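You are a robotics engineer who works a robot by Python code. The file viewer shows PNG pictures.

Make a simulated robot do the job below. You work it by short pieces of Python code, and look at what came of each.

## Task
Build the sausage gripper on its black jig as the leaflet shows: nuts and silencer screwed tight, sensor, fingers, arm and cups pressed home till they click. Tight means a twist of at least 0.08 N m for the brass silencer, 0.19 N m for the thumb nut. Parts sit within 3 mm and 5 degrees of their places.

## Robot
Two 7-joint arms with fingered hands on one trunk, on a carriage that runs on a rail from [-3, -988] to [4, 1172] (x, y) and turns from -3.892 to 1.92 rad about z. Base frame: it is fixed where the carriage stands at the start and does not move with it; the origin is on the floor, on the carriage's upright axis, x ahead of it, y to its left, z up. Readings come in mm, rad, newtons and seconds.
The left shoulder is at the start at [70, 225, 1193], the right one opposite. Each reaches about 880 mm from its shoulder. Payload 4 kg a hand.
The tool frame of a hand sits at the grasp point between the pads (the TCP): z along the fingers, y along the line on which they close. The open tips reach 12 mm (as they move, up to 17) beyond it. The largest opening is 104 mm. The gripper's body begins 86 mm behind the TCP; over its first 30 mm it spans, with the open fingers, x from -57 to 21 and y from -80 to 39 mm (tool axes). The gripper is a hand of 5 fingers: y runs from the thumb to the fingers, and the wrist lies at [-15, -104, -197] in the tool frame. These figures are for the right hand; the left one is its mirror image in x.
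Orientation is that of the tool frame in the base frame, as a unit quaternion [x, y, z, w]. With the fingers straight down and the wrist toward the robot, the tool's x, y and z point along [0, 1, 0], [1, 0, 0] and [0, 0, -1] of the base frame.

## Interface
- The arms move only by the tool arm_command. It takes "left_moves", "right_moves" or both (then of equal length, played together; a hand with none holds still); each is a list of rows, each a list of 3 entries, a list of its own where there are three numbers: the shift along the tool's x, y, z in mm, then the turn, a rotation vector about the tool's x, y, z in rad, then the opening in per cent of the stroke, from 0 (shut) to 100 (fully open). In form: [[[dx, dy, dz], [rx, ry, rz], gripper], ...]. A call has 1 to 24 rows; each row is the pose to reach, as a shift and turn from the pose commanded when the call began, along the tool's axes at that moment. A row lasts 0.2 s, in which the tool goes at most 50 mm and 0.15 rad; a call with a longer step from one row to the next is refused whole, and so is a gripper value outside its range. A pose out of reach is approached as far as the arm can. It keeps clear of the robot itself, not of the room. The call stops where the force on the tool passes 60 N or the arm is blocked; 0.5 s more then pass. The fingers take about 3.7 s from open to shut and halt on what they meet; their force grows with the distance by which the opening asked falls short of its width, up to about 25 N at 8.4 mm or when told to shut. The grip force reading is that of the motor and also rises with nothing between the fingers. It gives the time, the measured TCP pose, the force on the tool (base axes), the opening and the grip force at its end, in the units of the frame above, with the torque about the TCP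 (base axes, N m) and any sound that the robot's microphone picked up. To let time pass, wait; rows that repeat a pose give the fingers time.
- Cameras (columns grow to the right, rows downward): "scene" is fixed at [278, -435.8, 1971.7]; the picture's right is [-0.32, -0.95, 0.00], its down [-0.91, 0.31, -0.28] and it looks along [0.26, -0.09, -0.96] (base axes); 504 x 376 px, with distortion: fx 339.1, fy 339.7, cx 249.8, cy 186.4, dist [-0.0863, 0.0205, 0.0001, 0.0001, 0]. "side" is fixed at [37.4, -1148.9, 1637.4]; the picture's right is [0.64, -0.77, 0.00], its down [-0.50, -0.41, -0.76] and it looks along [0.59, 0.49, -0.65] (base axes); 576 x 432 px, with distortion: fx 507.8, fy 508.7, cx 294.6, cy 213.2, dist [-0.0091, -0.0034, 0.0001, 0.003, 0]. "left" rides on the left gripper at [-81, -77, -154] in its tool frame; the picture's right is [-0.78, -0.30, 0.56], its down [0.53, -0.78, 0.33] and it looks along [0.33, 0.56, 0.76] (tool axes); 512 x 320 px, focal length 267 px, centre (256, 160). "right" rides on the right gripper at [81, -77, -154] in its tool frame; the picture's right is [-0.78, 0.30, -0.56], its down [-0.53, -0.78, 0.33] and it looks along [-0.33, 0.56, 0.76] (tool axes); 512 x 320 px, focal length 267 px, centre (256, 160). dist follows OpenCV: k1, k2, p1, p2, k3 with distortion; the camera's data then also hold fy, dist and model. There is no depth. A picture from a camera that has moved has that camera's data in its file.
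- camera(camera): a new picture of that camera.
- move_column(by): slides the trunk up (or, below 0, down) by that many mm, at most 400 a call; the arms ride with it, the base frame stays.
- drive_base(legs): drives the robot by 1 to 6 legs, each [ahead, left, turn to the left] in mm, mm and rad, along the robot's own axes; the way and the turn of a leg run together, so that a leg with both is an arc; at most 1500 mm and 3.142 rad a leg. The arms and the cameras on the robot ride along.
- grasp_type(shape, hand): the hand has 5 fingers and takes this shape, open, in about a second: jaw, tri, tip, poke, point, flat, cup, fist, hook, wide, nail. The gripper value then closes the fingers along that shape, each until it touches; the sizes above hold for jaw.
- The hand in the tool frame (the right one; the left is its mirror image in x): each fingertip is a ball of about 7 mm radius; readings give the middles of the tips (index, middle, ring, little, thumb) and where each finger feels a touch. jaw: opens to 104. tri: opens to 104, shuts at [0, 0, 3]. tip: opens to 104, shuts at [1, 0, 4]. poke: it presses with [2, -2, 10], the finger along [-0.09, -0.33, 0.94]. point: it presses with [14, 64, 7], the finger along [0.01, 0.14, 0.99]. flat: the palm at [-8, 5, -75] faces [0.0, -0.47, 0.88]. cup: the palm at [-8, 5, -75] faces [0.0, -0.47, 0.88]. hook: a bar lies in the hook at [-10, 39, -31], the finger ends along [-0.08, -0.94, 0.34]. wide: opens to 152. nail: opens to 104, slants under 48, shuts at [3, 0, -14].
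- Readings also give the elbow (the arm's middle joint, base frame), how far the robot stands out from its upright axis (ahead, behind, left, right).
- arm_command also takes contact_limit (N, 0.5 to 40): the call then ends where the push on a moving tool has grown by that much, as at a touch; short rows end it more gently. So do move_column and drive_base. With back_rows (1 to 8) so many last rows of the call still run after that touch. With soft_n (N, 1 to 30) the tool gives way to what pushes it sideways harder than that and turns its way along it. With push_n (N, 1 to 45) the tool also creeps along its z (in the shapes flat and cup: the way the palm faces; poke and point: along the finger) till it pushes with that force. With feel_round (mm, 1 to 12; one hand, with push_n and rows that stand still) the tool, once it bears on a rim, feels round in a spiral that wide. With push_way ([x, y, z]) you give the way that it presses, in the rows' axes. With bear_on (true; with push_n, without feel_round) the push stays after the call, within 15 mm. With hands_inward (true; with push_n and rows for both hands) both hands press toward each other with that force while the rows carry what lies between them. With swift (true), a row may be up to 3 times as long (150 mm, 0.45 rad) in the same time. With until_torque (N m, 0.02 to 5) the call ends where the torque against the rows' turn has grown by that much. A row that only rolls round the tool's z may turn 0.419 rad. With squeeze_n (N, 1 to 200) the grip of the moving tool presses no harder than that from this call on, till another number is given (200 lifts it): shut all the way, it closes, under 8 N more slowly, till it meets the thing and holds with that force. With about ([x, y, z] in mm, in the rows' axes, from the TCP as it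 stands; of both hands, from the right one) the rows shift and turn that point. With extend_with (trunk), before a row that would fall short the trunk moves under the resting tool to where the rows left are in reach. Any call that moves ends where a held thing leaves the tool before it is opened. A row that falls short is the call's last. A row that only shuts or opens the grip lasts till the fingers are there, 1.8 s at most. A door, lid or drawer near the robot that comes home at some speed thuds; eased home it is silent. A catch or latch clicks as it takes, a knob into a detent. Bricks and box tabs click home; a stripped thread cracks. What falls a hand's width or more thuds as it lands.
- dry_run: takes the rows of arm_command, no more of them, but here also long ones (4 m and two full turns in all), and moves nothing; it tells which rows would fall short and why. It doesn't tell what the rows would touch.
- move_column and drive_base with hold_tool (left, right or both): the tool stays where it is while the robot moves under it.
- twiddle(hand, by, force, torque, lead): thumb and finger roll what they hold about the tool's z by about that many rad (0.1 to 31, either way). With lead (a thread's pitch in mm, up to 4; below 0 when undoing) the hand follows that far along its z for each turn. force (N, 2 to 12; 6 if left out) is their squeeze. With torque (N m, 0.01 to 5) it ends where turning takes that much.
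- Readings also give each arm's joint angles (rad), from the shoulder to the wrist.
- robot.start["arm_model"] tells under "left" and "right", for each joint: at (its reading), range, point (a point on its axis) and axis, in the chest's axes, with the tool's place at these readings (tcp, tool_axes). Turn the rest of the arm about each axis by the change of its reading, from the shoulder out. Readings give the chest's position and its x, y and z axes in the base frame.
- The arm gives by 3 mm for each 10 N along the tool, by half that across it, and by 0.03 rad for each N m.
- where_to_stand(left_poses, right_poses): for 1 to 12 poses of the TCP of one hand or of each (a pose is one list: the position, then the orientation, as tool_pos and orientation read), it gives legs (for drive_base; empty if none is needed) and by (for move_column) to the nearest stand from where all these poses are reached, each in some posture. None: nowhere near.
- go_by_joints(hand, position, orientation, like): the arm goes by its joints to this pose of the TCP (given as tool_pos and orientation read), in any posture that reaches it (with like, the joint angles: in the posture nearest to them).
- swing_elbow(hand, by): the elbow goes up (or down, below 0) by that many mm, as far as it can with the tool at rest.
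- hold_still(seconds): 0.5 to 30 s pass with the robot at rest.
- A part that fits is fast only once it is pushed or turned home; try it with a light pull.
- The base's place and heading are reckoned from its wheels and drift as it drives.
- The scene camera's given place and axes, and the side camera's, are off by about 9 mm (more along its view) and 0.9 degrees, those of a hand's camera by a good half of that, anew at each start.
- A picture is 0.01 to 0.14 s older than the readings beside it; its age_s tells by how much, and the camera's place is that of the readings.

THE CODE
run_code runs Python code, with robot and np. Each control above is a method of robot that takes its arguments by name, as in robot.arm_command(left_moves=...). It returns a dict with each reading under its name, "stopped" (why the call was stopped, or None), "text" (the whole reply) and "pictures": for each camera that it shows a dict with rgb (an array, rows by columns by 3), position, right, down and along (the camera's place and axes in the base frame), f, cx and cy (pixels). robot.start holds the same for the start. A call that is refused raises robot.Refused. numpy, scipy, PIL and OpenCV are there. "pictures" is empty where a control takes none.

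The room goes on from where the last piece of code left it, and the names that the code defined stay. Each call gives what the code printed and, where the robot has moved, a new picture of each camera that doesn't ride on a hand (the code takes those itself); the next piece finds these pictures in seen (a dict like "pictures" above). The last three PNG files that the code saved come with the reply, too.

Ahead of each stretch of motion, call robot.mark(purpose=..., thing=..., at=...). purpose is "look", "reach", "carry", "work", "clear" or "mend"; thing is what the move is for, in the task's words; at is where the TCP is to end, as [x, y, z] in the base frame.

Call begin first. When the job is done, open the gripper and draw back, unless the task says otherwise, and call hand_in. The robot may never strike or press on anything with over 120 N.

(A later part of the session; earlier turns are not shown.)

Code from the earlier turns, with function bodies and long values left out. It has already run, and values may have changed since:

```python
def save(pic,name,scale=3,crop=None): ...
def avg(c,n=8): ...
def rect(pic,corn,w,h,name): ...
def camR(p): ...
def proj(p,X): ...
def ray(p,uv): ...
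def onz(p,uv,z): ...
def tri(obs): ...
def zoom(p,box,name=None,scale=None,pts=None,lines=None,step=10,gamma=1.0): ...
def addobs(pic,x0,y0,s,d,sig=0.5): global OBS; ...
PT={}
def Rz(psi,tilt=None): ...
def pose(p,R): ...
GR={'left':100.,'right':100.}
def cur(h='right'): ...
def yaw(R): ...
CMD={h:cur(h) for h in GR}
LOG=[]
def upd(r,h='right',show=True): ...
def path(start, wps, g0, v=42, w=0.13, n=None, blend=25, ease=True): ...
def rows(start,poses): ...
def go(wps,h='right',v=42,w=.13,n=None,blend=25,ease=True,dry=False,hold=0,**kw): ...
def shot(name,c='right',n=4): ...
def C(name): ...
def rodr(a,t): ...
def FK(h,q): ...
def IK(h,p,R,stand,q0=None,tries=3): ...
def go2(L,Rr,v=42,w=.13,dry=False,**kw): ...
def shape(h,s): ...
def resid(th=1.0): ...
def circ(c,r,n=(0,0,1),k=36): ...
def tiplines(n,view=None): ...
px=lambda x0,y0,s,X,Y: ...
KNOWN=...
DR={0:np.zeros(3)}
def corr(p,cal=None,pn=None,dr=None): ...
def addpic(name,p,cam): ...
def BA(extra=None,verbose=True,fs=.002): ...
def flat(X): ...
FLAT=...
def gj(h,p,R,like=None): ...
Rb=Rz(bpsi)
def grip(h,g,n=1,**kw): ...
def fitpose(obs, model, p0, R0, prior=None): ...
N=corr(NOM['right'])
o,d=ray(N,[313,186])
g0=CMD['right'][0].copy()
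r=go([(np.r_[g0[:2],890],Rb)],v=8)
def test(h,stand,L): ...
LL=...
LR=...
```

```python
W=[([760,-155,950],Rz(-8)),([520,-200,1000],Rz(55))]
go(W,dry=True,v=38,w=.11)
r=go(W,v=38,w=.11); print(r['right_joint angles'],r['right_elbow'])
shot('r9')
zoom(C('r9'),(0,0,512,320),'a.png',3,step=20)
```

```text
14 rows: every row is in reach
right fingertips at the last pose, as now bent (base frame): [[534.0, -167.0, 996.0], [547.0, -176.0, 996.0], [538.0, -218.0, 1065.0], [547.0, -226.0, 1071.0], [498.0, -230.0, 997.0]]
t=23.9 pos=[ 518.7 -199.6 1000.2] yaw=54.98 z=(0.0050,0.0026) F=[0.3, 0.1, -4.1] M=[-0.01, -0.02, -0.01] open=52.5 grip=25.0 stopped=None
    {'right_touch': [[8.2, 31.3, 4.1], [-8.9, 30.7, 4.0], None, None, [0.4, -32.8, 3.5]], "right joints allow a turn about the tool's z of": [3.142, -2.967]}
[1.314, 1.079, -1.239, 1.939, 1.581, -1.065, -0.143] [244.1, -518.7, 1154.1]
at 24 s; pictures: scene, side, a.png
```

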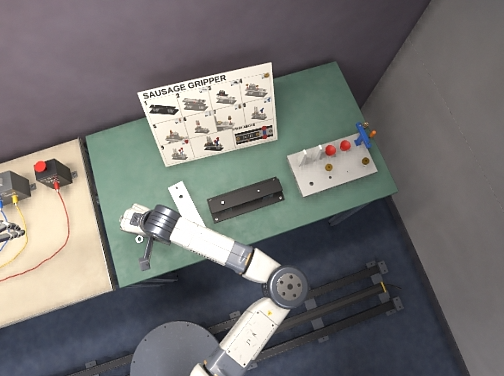

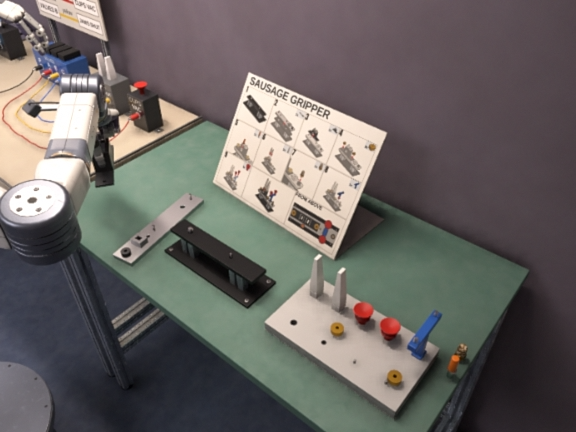

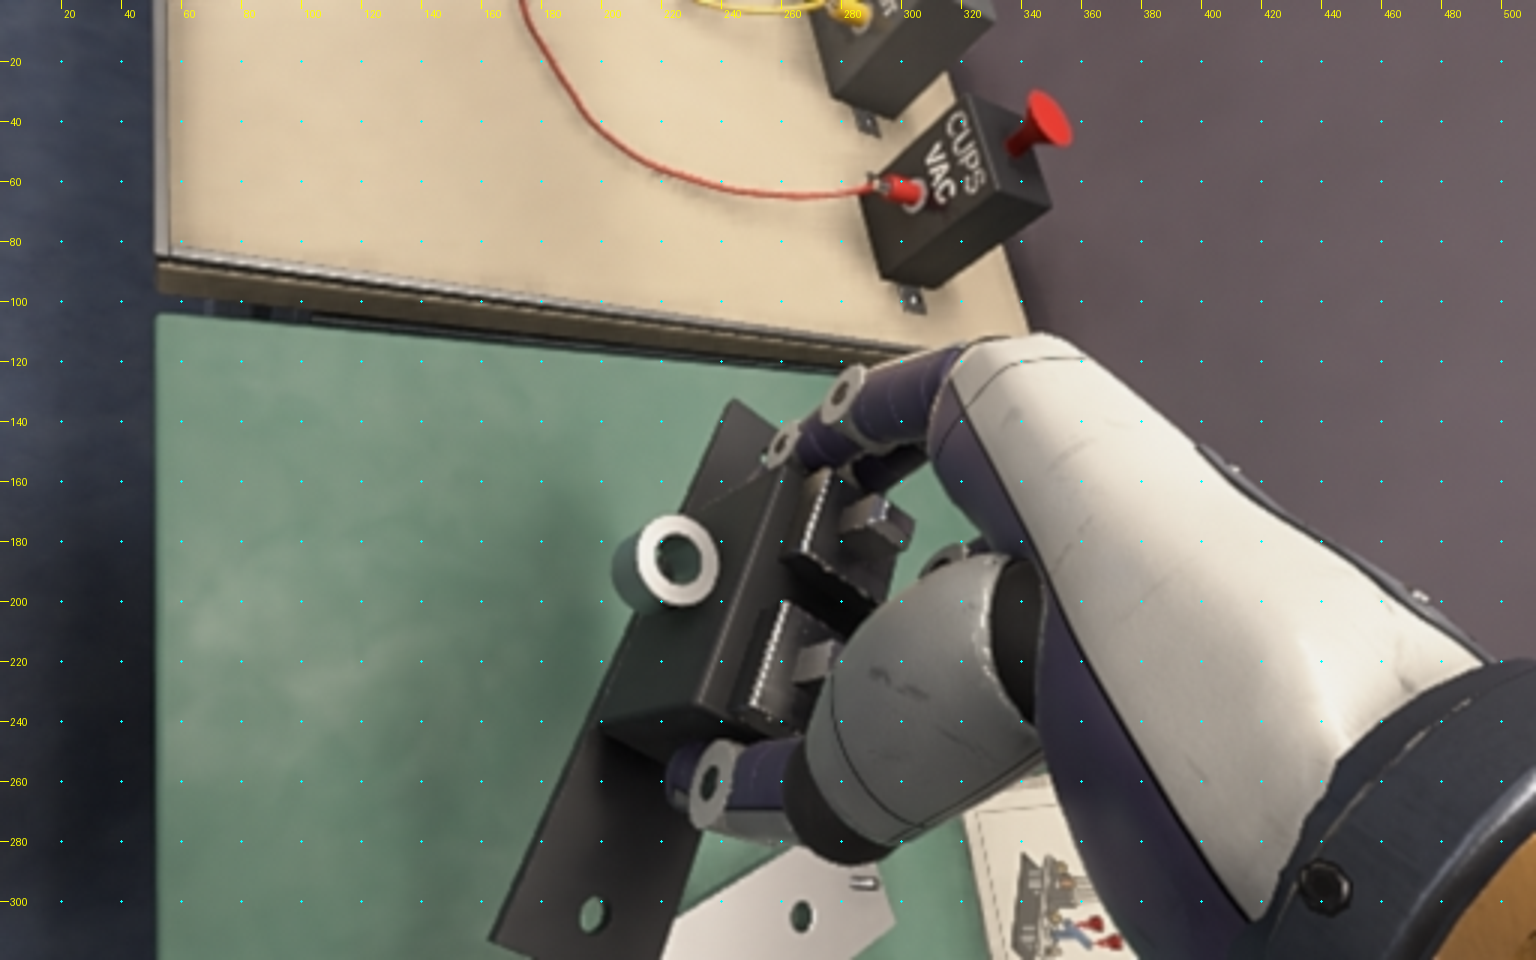

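```python
w1=onz(C('scene0'),[1175/3,595/3],0); w2=onz(C('scene0'),[1430/3,1125/3],0); print(w1,w2)
assert max(w1[1],w2[1])<-1280
robot.mark(purpose='reach',thing='base plate',at=[552,-326,834])
r=upd(robot.move_column(by=55.))
r=upd(robot.drive_base(legs=[[0.,-600.,0.]])); upd(r,'left'); print(r['text'])
for h in GR: CMD[h]=cur(h)
STAND=1; DR[1]=np.zeros(3)
pp=[PT[k] for k in PT if k[0] in 'jdpynfcsl']
zoom(shot('r10'),(0,0,512,320),'a.png',3,step=20,pts=pp,gamma=.8)
zoom(shot('l2','left'),(0,0,512,320),'b.png',3,step=20,pts=pp,gamma=.8)
```

```text
[  450.8  -1436.53     0.  ] [ -630.   -1470.81     0.  ]
t=25.2 pos=[ 520.9 -199.3 1055.1] yaw=54.83 z=(0.0025,0.0013) F=[0.0, 1.5, -3.7] M=[-0.01, -0.03, 0.01] open=52.0 grip=24.7 stopped=None
    {'right_touch': [[7.8, 31.4, 4.7], [-9.3, 30.9, 3.1], None, None, [0.1, -32.9, 2.3]]}
t=29.1 pos=[ 517.  -799.5 1055.2] yaw=54.72 z=(0.0037,0.0051) F=[0.2, 0.3, -5.0] M=[0.01, 0.0, -0.01] open=52.0 grip=25.0 stopped=None
    {'right_touch': [[8.2, 30.3, 4.2], [-8.8, 31.2, 4.5], None, None, [-0.6, -33.0, 3.4]]}
t=29.1 pos=[ 538.9 -490.6 1204.8] yaw=-45.08 z=(0.0055,0.0023) F=[0.6, -0.3, -0.9] M=[0.02, 0.03, -0.01] open=103.5 grip=0.1 stopped=None
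    {'right_touch': [[8.2, 30.3, 4.2], [-8.8, 31.2, 4.5], None, None, [-0.6, -33.0, 3.4]]}
time: 29.1
left_tool_pos: [538.9, -490.6, 1204.8]
left_orientation: [0.924, 0.382, 0.003, 0.0]
left_force: [0.6, -0.3, -0.9]
left_moment: [0.02, 0.03, -0.01]
left_opening: 103.5
left_grip_force: 0.1
left_shape: jaw
left_fingertips: [[-5.8, 57.4, 3.2], [10.9, 58.8, 3.7], [28.0, 60.3, -0.3], [42.6, 57.1, -18.6], [-0.1, -58.2, 2.3]]
left_joint angles: [1.264, 0.524, -0.627, 1.829, 1.244, -1.761, 0.23]
left_elbow: [361.4, -216.0, 1170.7]
right_tool_pos: [517.0, -799.5, 1055.2]
right_orientation: [0.303, 0.953, 0.003, 0.001]
right_force: [0.2, 0.3, -5.0]
right_moment: [0.01, 0.0, -0.01]
right_opening: 52.0
right_grip_force: 25.0
right_shape: tri
right_fingertips: [[7.6, 35.1, 3.6], [-9.2, 34.6, 3.8], [-25.6, -4.8, -65.3], [-36.5, -6.3, -70.9], [0.0, -37.3, 2.7]]
right_touch: [[8.2, 30.3, 4.2], [-8.8, 31.2, 4.5], -, -, [-0.6, -33.0, 3.4]]
right_joint angles: [1.332, 1.079, -1.257, 1.937, 1.585, -1.061, -0.14]
right_elbow: [239.7, -1113.0, 1212.1]
trunk travel left (down, up): [-742.0, 198.0]
robot x, y, heading: [-1.1, -595.9, -0.002]
stands out: [621.0, 228.0, 1989.0, 611.0]
chest position: [-1.0, -597.0, 1246.4]
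chest axes: [[1.0, -0.0041, -0.0004], [0.0041, 1.0, 0.0009], [0.0004, -0.0009, 1.0]]
at 29 s; pictures: scene, side, a.png, b.png
```

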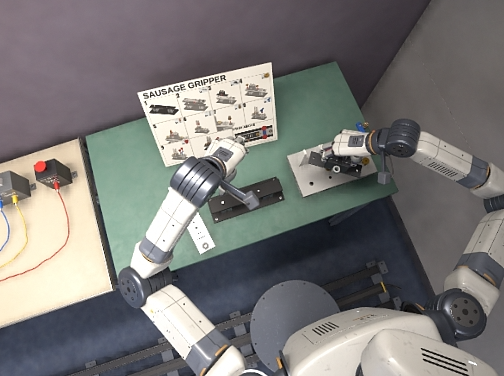

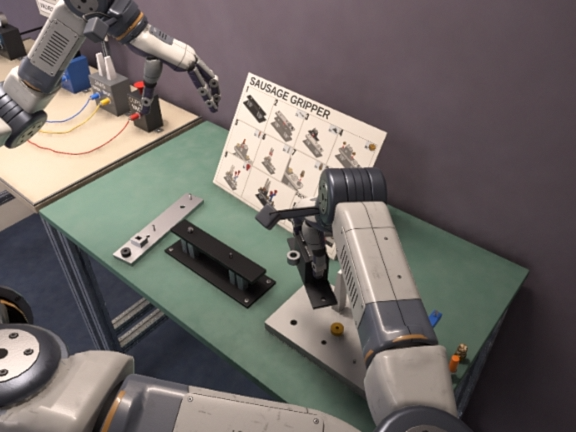

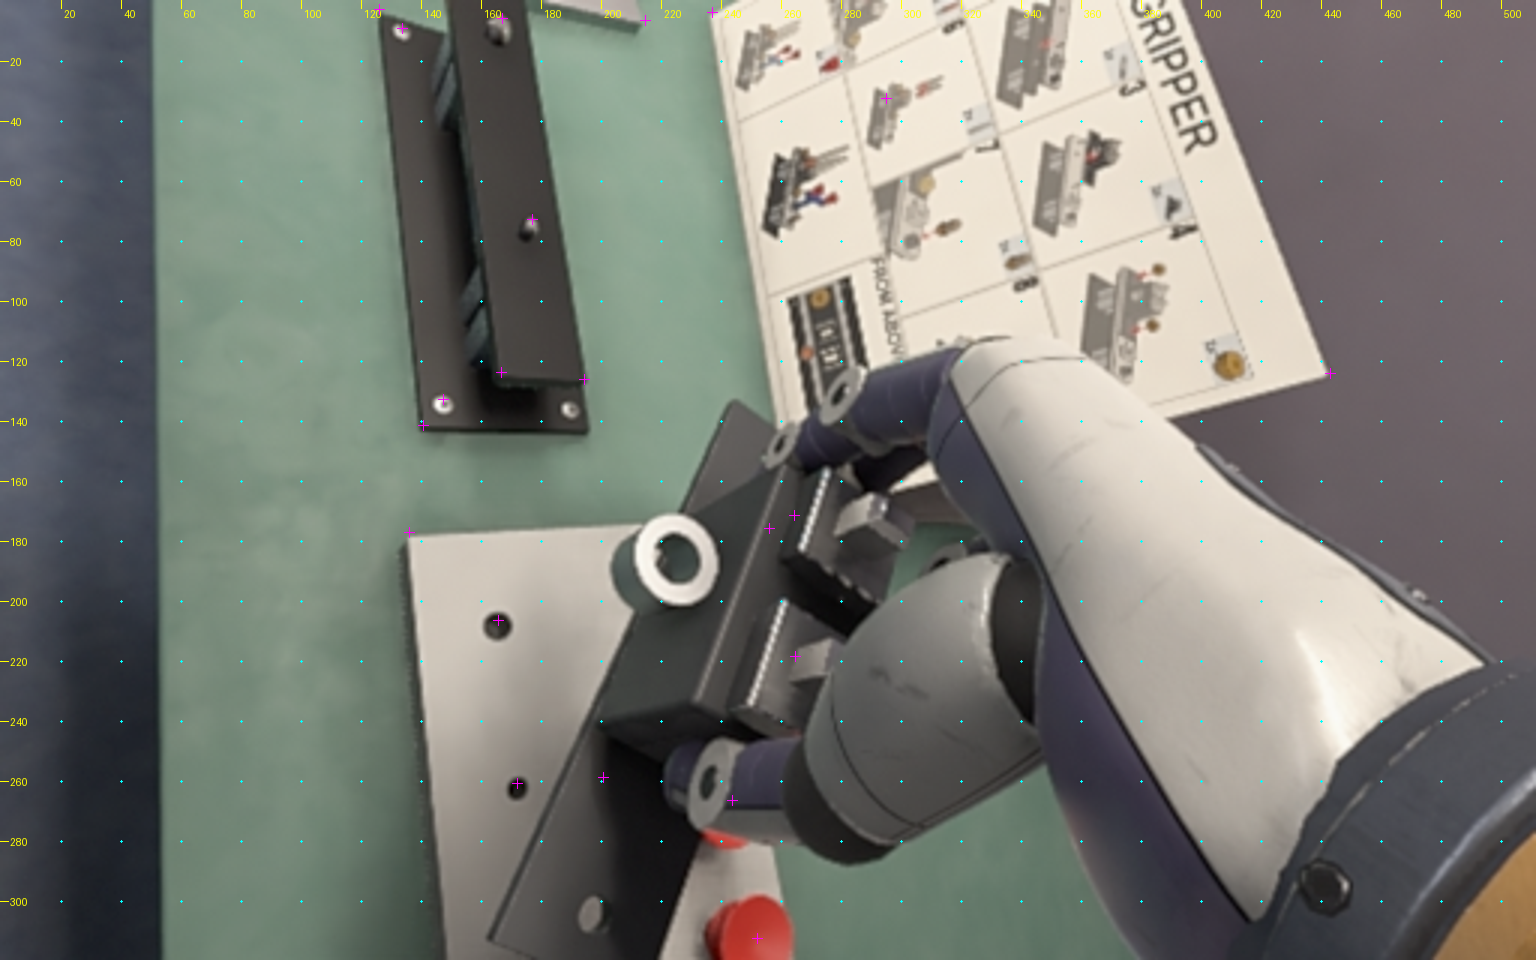

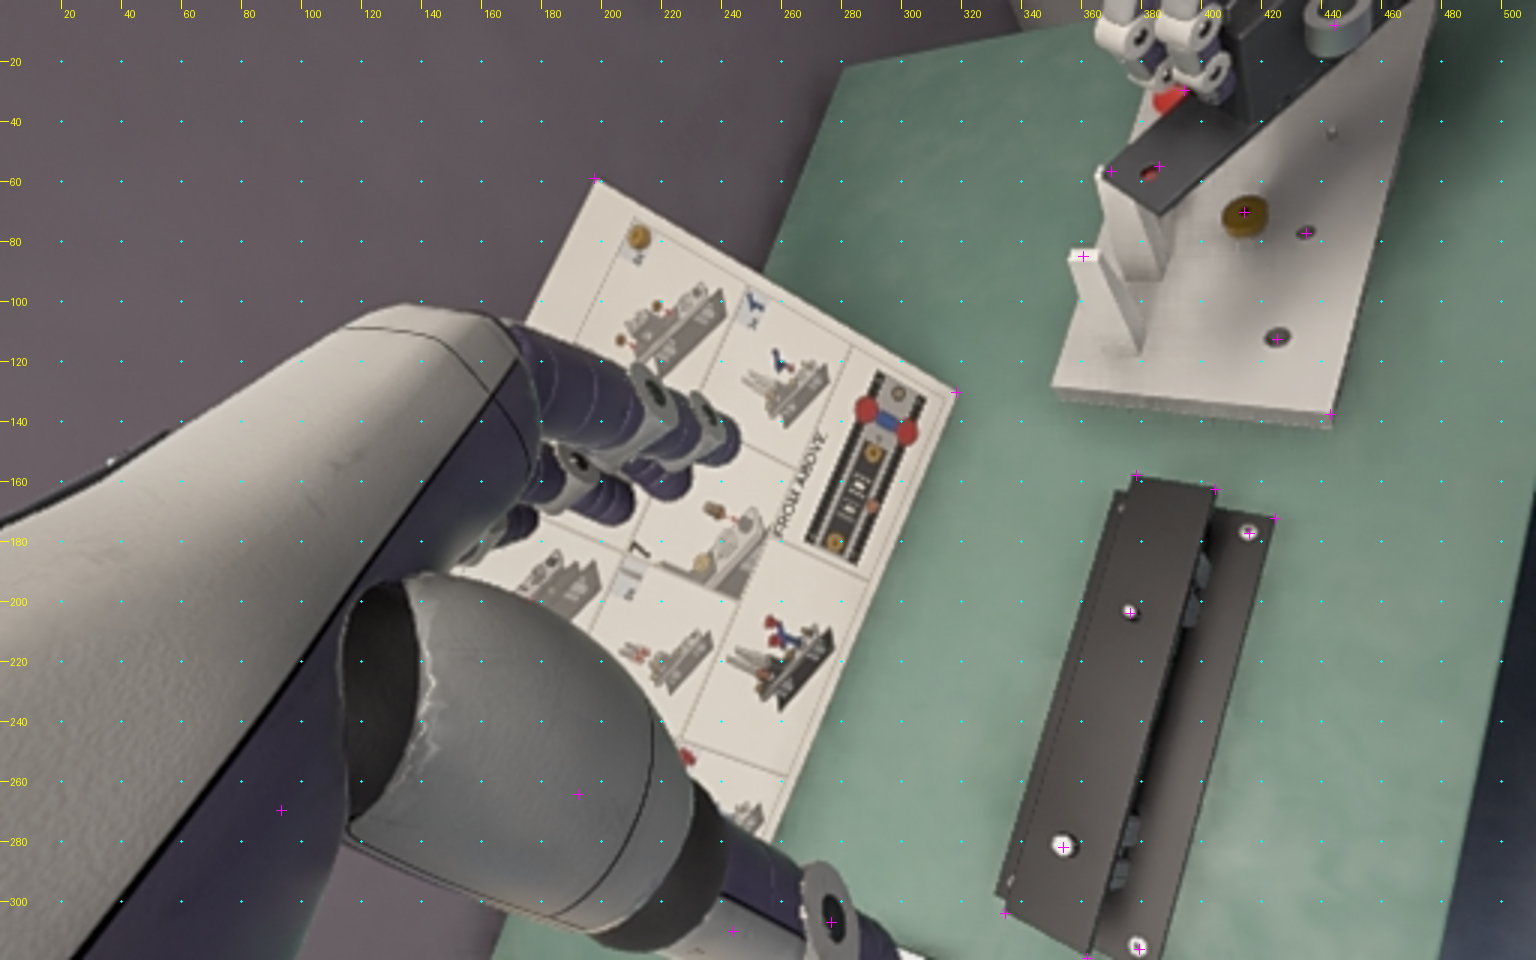

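```python
zoom(C('l2'),(320,145,440,320),'a.png',7,gamma=.7)
zoom(C('r10'),(115,0,225,150),'b.png',8,gamma=.7)
zoom(C('l2'),(255,45,460,200),'c.png',7)
```

```text
at 29 s; pictures: a.png, b.png, c.png
```

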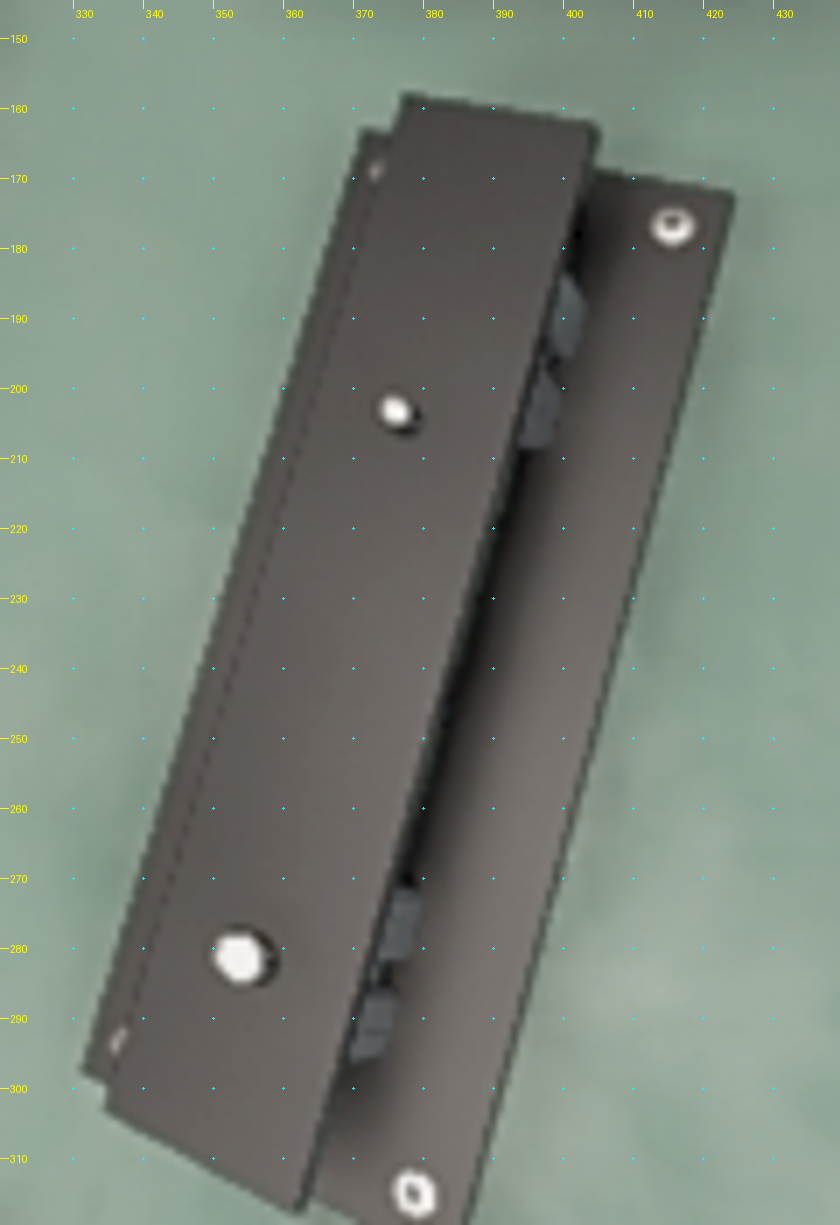

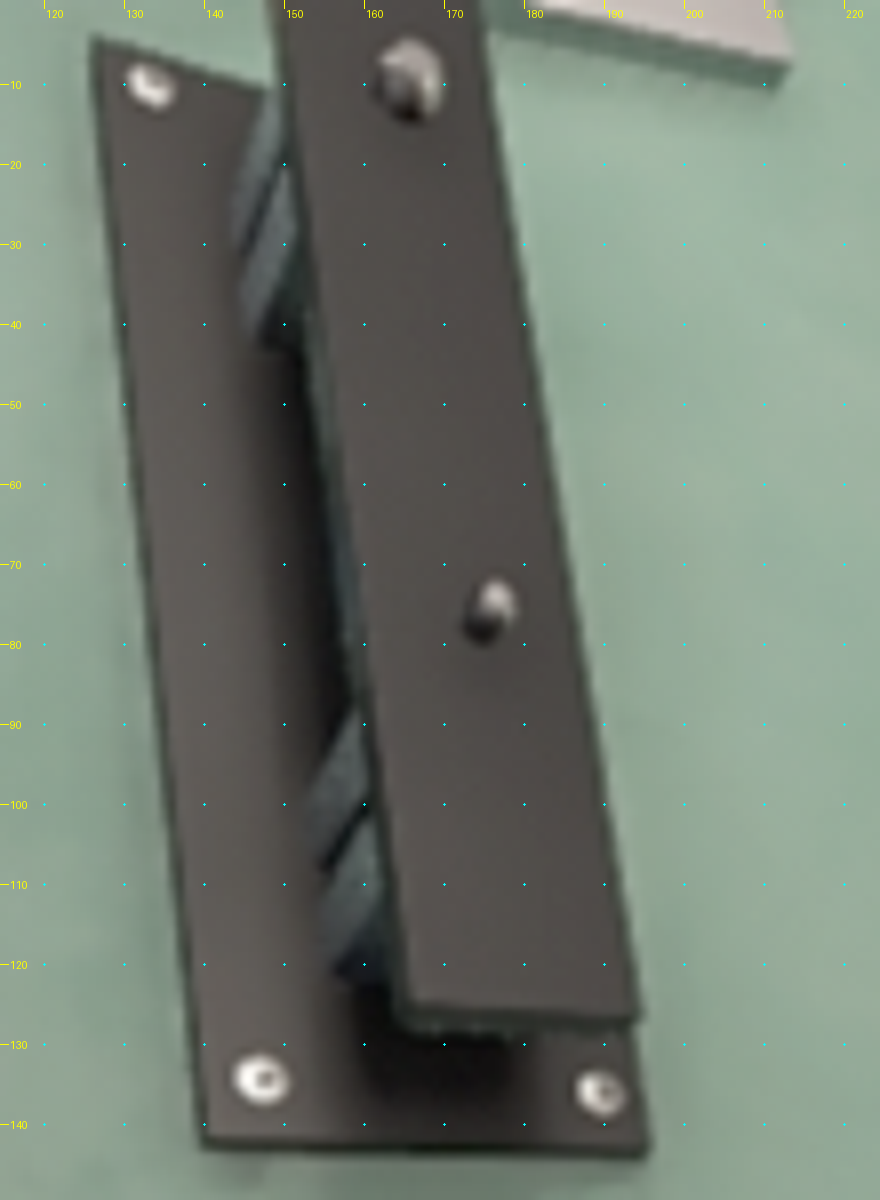

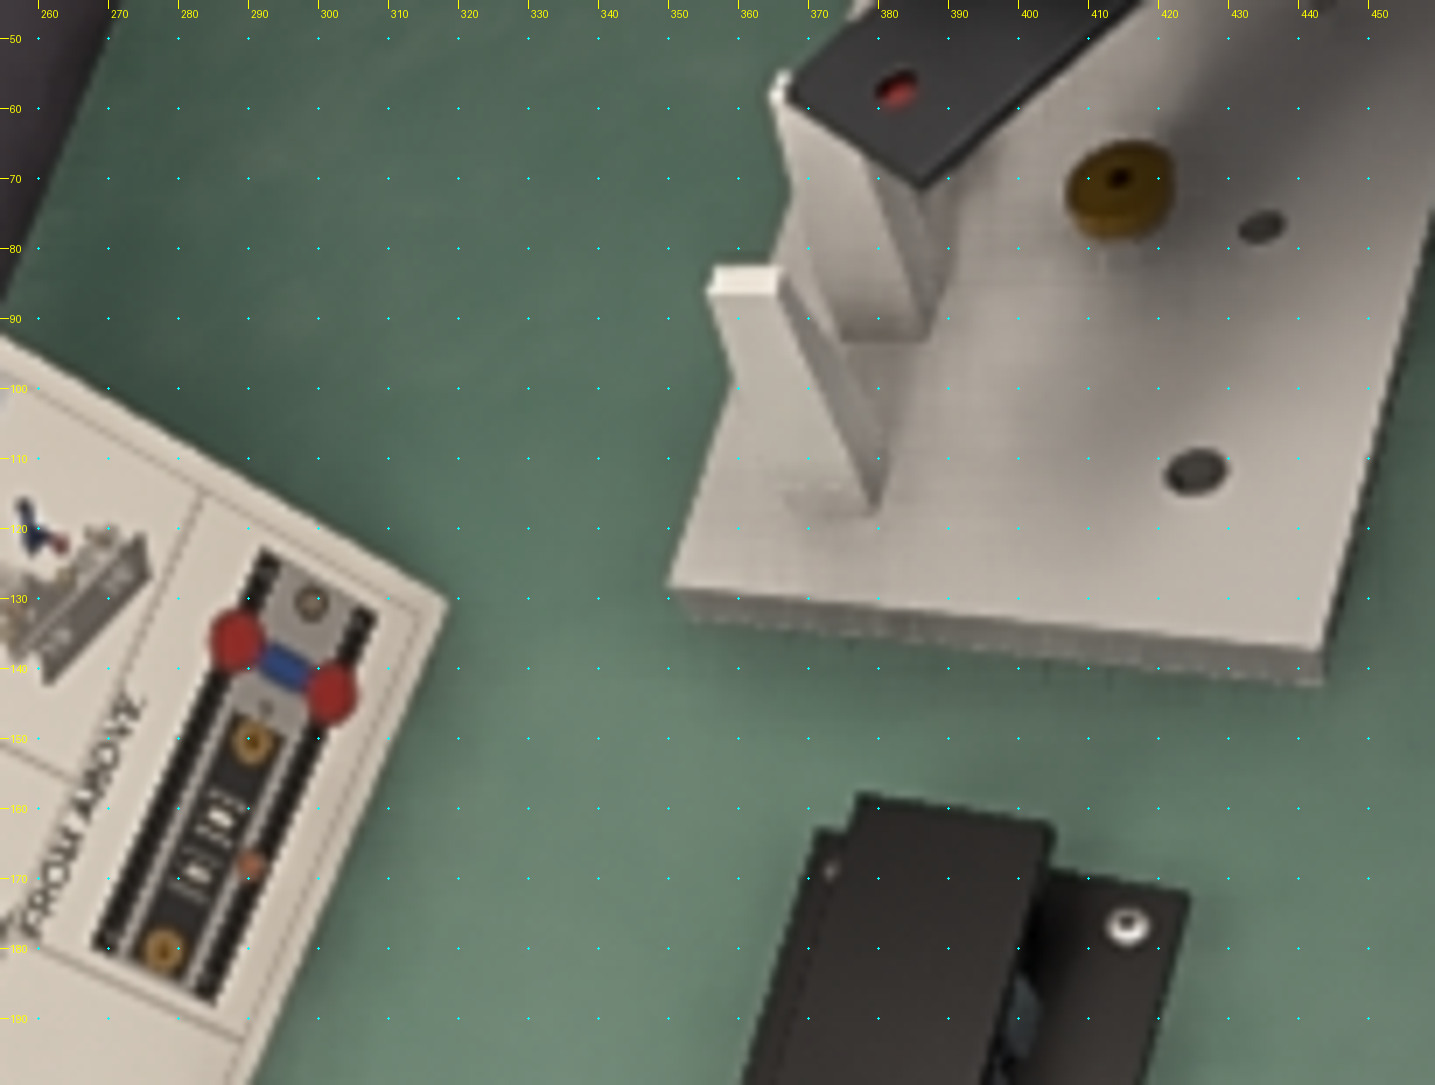

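```python
addobs('l2',320,145,7,dict(jtRB=(403,92),jtRF=(597,122),jtLF=(300,1216),jtLB=(103,1111),jsRF=(672,224),jsLF=(414,1193),jbRF=(737,192),dB=(238,958),dS=(394,410)),.4)
addobs('l2',255,45,7,dict(yNL=(1322,650),yFL=(666,585),yH1=(1196,472),yH2=(1262,227),nut1=(1120,178),f1=(746,280),lBR=(450,601)),.4)
addobs('scene0',275,105,10,dict(yFL=(119,511)))
addobs('l2',0,0,3,dict(lTR=(596,178)),.7)
addobs('r10',115,0,8,dict(jtRF=(409,1003),jtRB=(641,1014),jsRF=(264,1078),jsLF=(153,84),jbLF=(93,36),jbRF=(202,1137),dB=(412,64),dS=(497,597),pFR=(796,64)),.4)
addobs('r10',0,0,3,dict(yNL=(407,537),yH1=(497,626),yH2=(517,789),lTR=(1329,376)),.5)
addobs('r9',0,0,3,dict(pHb=(802,916),pFR=(897,922)),.6)
FLAT.append((['yNL','yFL','yH1'],.3))
BA(flat); resid()
shape('left','tri')
pc=np.mean([PT[k] for k in ['pFL','pFR','pNL','pNR']],0); d=PT['pFL']+PT['pFR']-PT['pNL']-PT['pNR']; ppsi=np.degrees(np.arctan2(d[1],d[0]))-90; Rp=Rz(ppsi); print(pc,ppsi)
W=[(pc+Rp.apply([-8,0,0])+[0,0,85],Rp,76)]
go(W,'left',dry=True)
r=go(W,'left'); print(r['left_fingertips'],r['left_joint angles'])
zoom(shot('l3','left'),(0,0,512,320),'a.png',3,step=20,pts=[PT[k] for k in PT if k[0] in 'jdp'])
```

```text
scene [ -1.97   0.26  -3.67   3.64 -13.08  -5.38  -0.15]
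side [  0.01  -2.21   8.92  -2.92 -11.5   -6.5    0.1 ]
left [  1.77   0.03  17.89 -11.36  -4.55   9.24  -0.22]
right [ 2.13 -1.88 -9.   11.01 -3.56 -0.84  0.51]
rms 0.42085501955115007 cost 49.23920745960059 {0: array([-0.25, -1.83,  0.5 ])}
pFL [ 675.5 -279.4  831.5]; pFR [ 683.8 -334.8  831.5]; pNR [ 427.7 -376.5  831.6]; pNL [ 418.8 -319.7  831.6]; pHb [ 630.2 -314.7  831.7]; pHs [ 507.1 -334.1  831.7]; pPort [ 437.5 -345.5  844. ]; jsLF [ 514.  -406.6  828.6]; jsRF [ 512.8 -641.8  828.5]; jtLB [ 569.3 -400.6  878.6]; jtLF [ 525.8 -400.5  878.6]; jtRF [ 525.  -648.8  878.5]; jtRB [ 567.7 -648.8  878.5]; jbLF [ 503.2 -395.1  825.7]; jbRF [ 501.6 -653.7  826. ]; dB [ 547.9 -444.7  889.5]; dS [ 547.5 -569.5  889.6]; bHn [ 718.8 -136.8  825.2]; bHf [ 850.4 -170.6  825.1]; bNL [ 712.3 -114.7  824.7]; bNR [ 702.2 -153.7  824.9]; bFR [ 857.1 -193.4  825. ]; bFL [ 866.9 -155.3  825.1]; lBL [ 754.9 -292.2  825.4]; pSf [ 662.8 -309.5  849.1]; pSn [ 528.4 -331.3  849. ]; bRing [ 791.7 -124.8  864.2]; tFL [979.6 -32.6 814.5]; yNL [ 486.1 -714.   842.8]; yNR [  484.2 -1004.2   842.7]; yH1 [ 521.1 -759.   842.8]; yH2 [ 520.8 -831.1  842.7]; nut1 [ 553.6 -837.   857.9]; nut2 [ 532.4 -972.6  857.8]; f1 [ 605.9 -749.5  947.9]; f2 [ 605.6 -804.7  947.9]; cup1 [ 605.2 -859.5  878.6]; cup2 [ 604.3 -917.8  878.6]; armF [ 647.2 -979.3  920. ]; sens [  619.6 -1040.3   873.8]; sil [  664.9 -1037.8   854.5]; lTL [ 906.5 -304.  1085.1]; lTR [ 873.3 -722.5 1084.4]; lBR [ 723.6 -710.8  823.1]; tFR [  976.  -1060.4   814.5]; tNL [400.5 -30.  814.4]; btNL [ 759.3 -128.2  875.2]; btNR [ 750.  -165.1  875.2]; btFL [ 819.5 -143.   875.2]; bbNL [ 759.7 -128.3  825.2]; bbNR [ 750.4 -165.4  825.1]; lBack [ 949.5 -308.2  820.6]; btFR [ 810.6 -180.7  875.2]; bT1 [ 768.2 -149.1  896.9]; bT2 [ 802.6 -159.3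  896.8]; yFL [ 646.2 -714.7  842.8]
side0 pFL [-1.06  0.41]
side0 armN [0.77 1.36]
r1 bT2 [-0.16  1.12]
t=29.9 pos=[ 538.  -489.  1205.3] yaw=-45.08 z=(0.0055,0.0023) F=[-0.2, 2.0, 0.3] M=[0.02, -0.01, 0.01] open=102.2 grip=0.1 stopped=None
    {'right_touch': [[8.8, 30.5, 3.7], [-8.7, 31.5, 4.0], None, None, [-0.7, -33.3, 3.6]]}
[[-8.4, 58.5, 3.2], [8.7, 58.4, 3.9], [25.0, -7.1, -52.6], [36.3, -9.0, -56.5], [-0.1, -58.2, 2.3]]
[ 551.43 -327.62  831.54] -80.91585708169781
10 rows: every row is in reach
left fingertips at the last pose, as now bent (base frame): [[544.0, -386.0, 914.0], [561.0, -384.0, 913.0], [566.0, -316.0, 970.0], [577.0, -313.0, 973.0], [533.0, -269.0, 915.0]]
t=32.6 pos=[ 543.  -327.9  918.1] yaw=-80.82 z=(-0.0038,-0.0023) F=[0.2, -0.6, -0.6] M=[0.07, 0.02, 0.01] open=82.6 grip=0.0 stopped=None
    {'right_touch': [[7.8, 31.3, 4.0], [-9.8, 30.6, 4.1], None, None, [-0.3, -32.4, 3.4]], "left joints allow a turn about the tool's z of": [2.269, -2.443]}
[[-8.6, 47.4, 4.2], [8.6, 47.1, 4.0], [24.5, -7.2, -55.1], [37.4, -8.4, -61.1], [0.6, -47.3, 4.5]] [0.67, 0.791, -0.543, 1.484, 1.522, -1.457, -1.072]
at 33 s; pictures: scene, side, a.png
```

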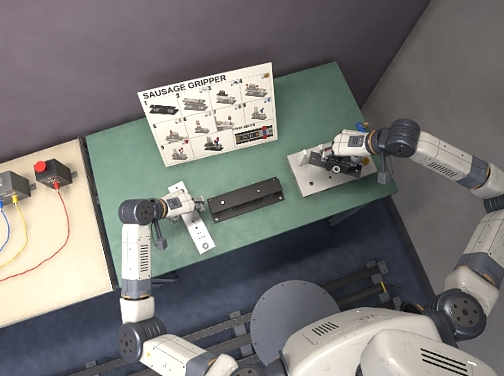

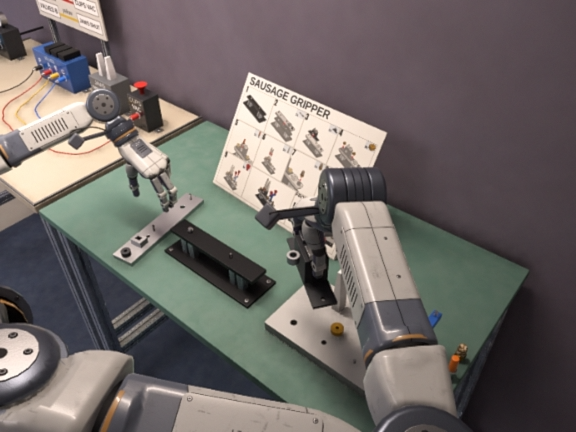

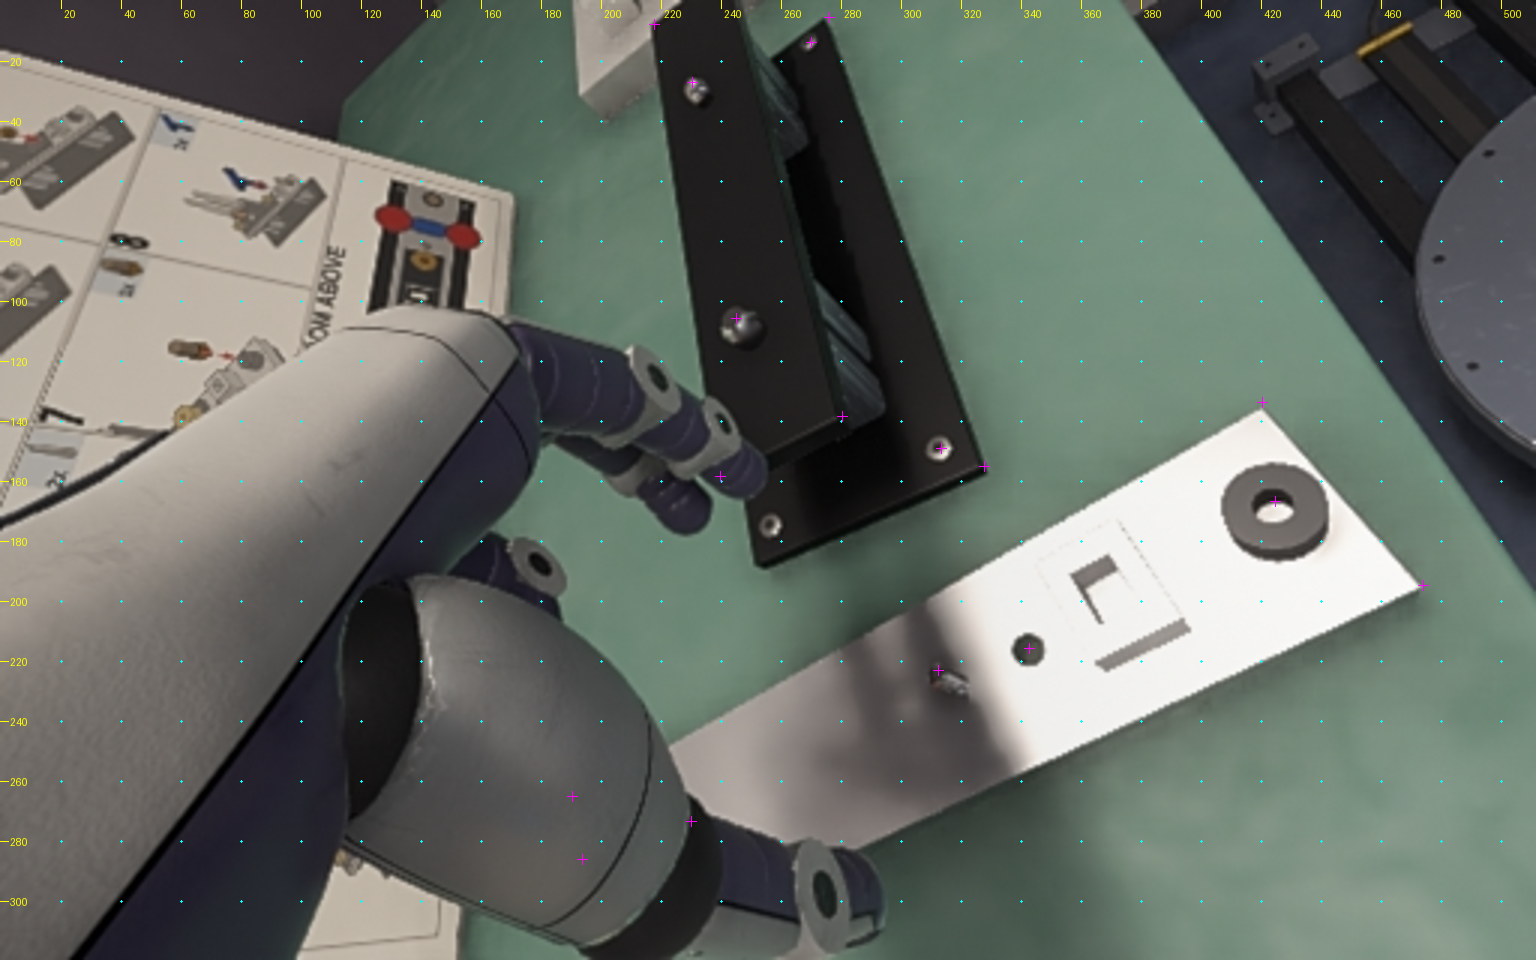

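```python
zoom(C('l3'),(295,125,485,260),'a.png',7,gamma=1.2)
zoom(C('l3'),(205,0,340,195),'b.png',6,gamma=.6)
```

```text
at 33 s; pictures: a.png, b.png
```

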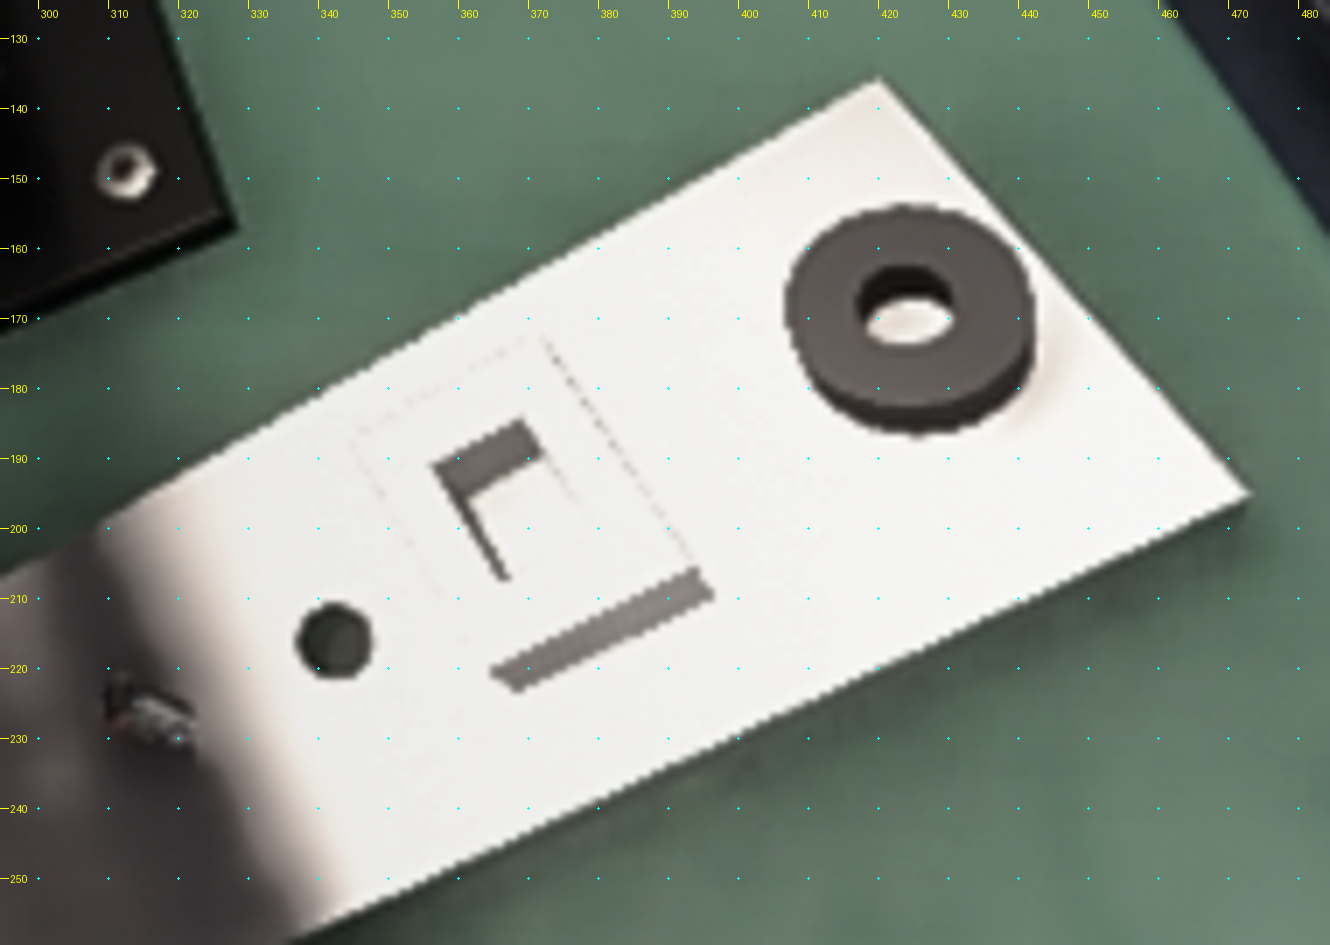

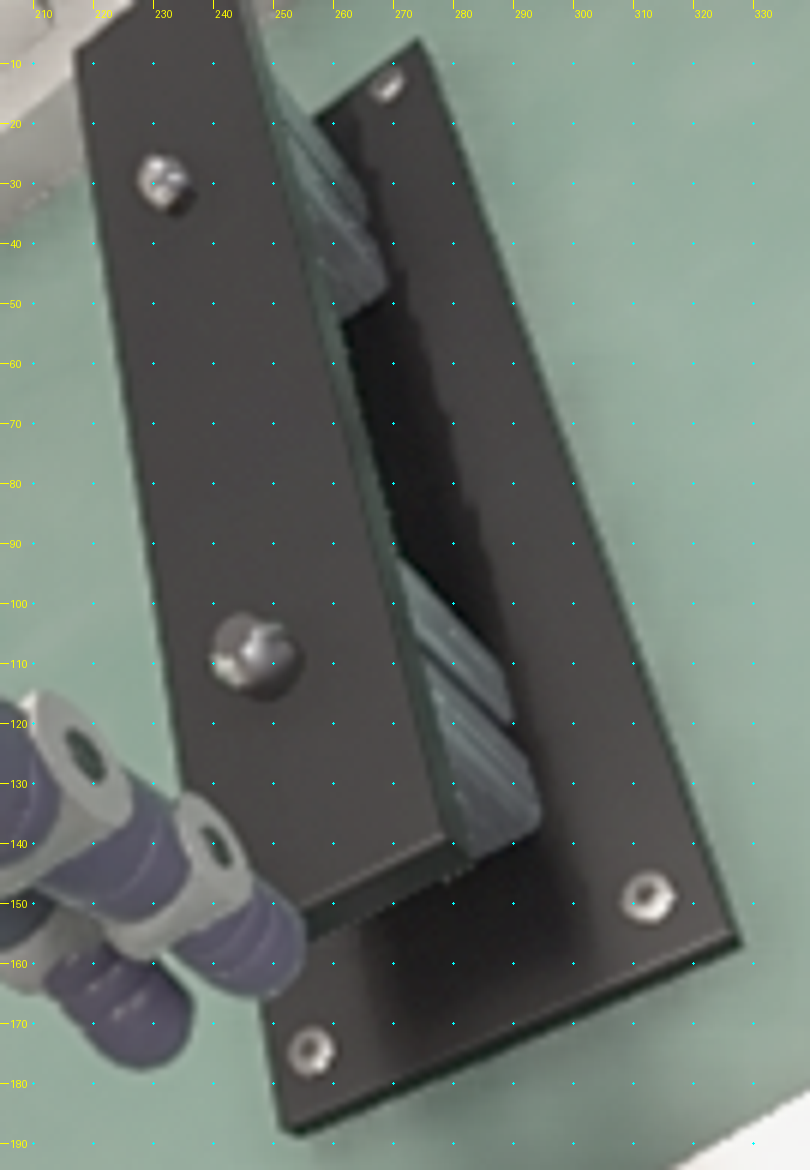

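```python
addobs('l3',295,125,7,dict(pNR=(879,76),pNL=(1253,493),pHs=(334,641),pPort=(905,305),pSn=(124,701),pSock=(508,500)),.4)
addobs('side0',105,125,6,dict(pSock=(203,680))); addobs('right0',65,40,6,dict(pSock=(287,596)),.8)
addobs('l3',205,0,6,dict(jsLF=(646,895),jsRF=(386,83),jtRB=(73,50),jtLF=(446,835),jbLF=(735,928),jbRF=(419,37),dB=(246,645),dS=(159,173)),.4)
KNOWN.append(('left',[-8.6,47.4,4.2],px(205,0,6,254,945),1.2)); KNOWN.append(('left',[8.6,47.1,4.0],px(205,0,6,142,1018),1.2))
BA(flat,('p','d','j'))
pc=np.mean([PT[k] for k in ['pFL','pFR','pNL','pNR']],0); d=PT['pFL']+PT['pFR']-PT['pNL']-PT['pNR']; ppsi=np.degrees(np.arctan2(d[1],d[0]))-90; Rp=Rz(ppsi); print(pc,ppsi)
PM={k:Rp.inv().apply(PT[k]-pc) for k in PT if k[0]=='p'}; print(PM)
g=pc+Rp.apply([-8,-.5,0])
go([(np.r_[g[:2],885],Rp,67),(np.r_[g[:2],848],Rp,66)],'left',v=15,contact_limit=6)
r=go([(np.r_[g[:2],828],Rp)],'left',v=2,contact_limit=2.5); print(r['left_fingertips'])
zoom(shot('l4','left'),(150,60,512,320),'a.png',4,step=20,pts=[PT[k] for k in PT if k[0] in 'jdp'])
```

```text
scene [ -1.82   0.32  -3.52   3.23 -12.86  -5.45  -0.14]
side [ -0.16  -2.62   9.76  -2.85 -11.82  -6.27   0.07]
left [  1.26  -0.21  18.17 -11.51  -5.56   8.75  -0.09]
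right [ 2.26 -2.05 -8.63 11.32 -3.82 -0.76  0.28]
rms 0.4592935378259486 cost 62.486819897305374 {0: array([ 0.13, -1.39,  0.3 ])}
pFL [ 676.  -279.4  831.3]; pFR [ 684.3 -334.8  831.4]; pNR [ 428.3 -375.8  831.3]; pNL [ 419.1 -320.   831.6]; pHb [ 630.8 -314.6  831.5]; pHs [ 507.5 -334.2  831.5]; pPort [ 438.3 -345.3  843.5]; jsLF [ 514.4 -407.   829.5]; jsRF [ 513.1 -642.   829.5]; jtLB [ 569.6 -400.9  879.1]; jtLF [ 526.5 -400.7  879.1]; jtRF [ 525.3 -648.9  879. ]; jtRB [ 568.1 -648.8  879.1]; jbLF [ 503.2 -396.1  826.9]; jbRF [ 502.1 -653.7  826.7]; dB [ 548.3 -444.6  888.8]; dS [ 548.  -569.3  888.8]; pSf [ 663.4 -309.4  848.8]; pSn [ 529.  -330.8  848.7]; pSock [ 481.1 -338.6  846.9]
[ 551.92 -327.49  831.38] -80.94960687757586
{'pFL': array([130.12, -28.01,   0.08]), 'pFR': array([129.59,  28.01,  -0.  ]), 'pNR': array([-129.72,   28.28,    0.1 ]), 'pNL': array([-129.99,  -28.28,   -0.18]), 'pHb': array([79.91, -0.29, -0.11]), 'pHs': array([-44.91,  -0.34,  -0.13]), 'pPort': array([-115.03,   -0.3 ,  -12.1 ]), 'pSf': array([112.97,  -0.29, -17.41]), 'pSn': array([-23.16,  -0.33, -17.33]), 'pSock': array([-71.66,  -0.18, -15.53])}
t=35.9 pos=[ 542.1 -325.7  847.1] yaw=-80.82 z=(-0.0038,-0.0023) F=[0.6, -0.5, 0.4] M=[-0.03, 0.02, -0.02] open=69.9 grip=0.1 stopped=None
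    {'right_touch': [[8.2, 30.7, 4.5], [-8.7, 31.1, 4.4], None, None, [-0.3, -32.4, 3.8]], "left joints allow a turn about the tool's z of": [2.094, -3.316]}
t=38.8 pos=[ 543.  -328.   831.5] yaw=-80.82 z=(-0.0038,-0.0023) F=[0.6, -0.4, 0.6] M=[-0.03, -0.04, 0.0] open=69.8 grip=0.1 stopped=stopped in row 12 (left hand): the force on the tool changed by as much as was asked; the commanded pose now lies on the row's line, as far along as the tool got
    {'left_touch': [None, [13.0, 42.1, 12.1], None, None, None], 'right_touch': [[8.3, 30.6, 3.6], [-8.5, 31.0, 4.5], None, None, [0.0, -32.7, 2.4]], "left joints allow a turn about the tool's z of": [2.094, -3.491], 'stopped in row 12 (left hand)': "the force on the tool changed by as much as was asked; the commanded pose now lies on the row's line, as far along as the tool got"}
[[-8.7, 42.3, 3.8], [9.3, 41.7, 3.7], [24.5, -7.2, -55.1], [35.7, -7.3, -61.1], [-0.1, -41.9, 3.2]]
at 39 s; pictures: scene, side, a.png
```

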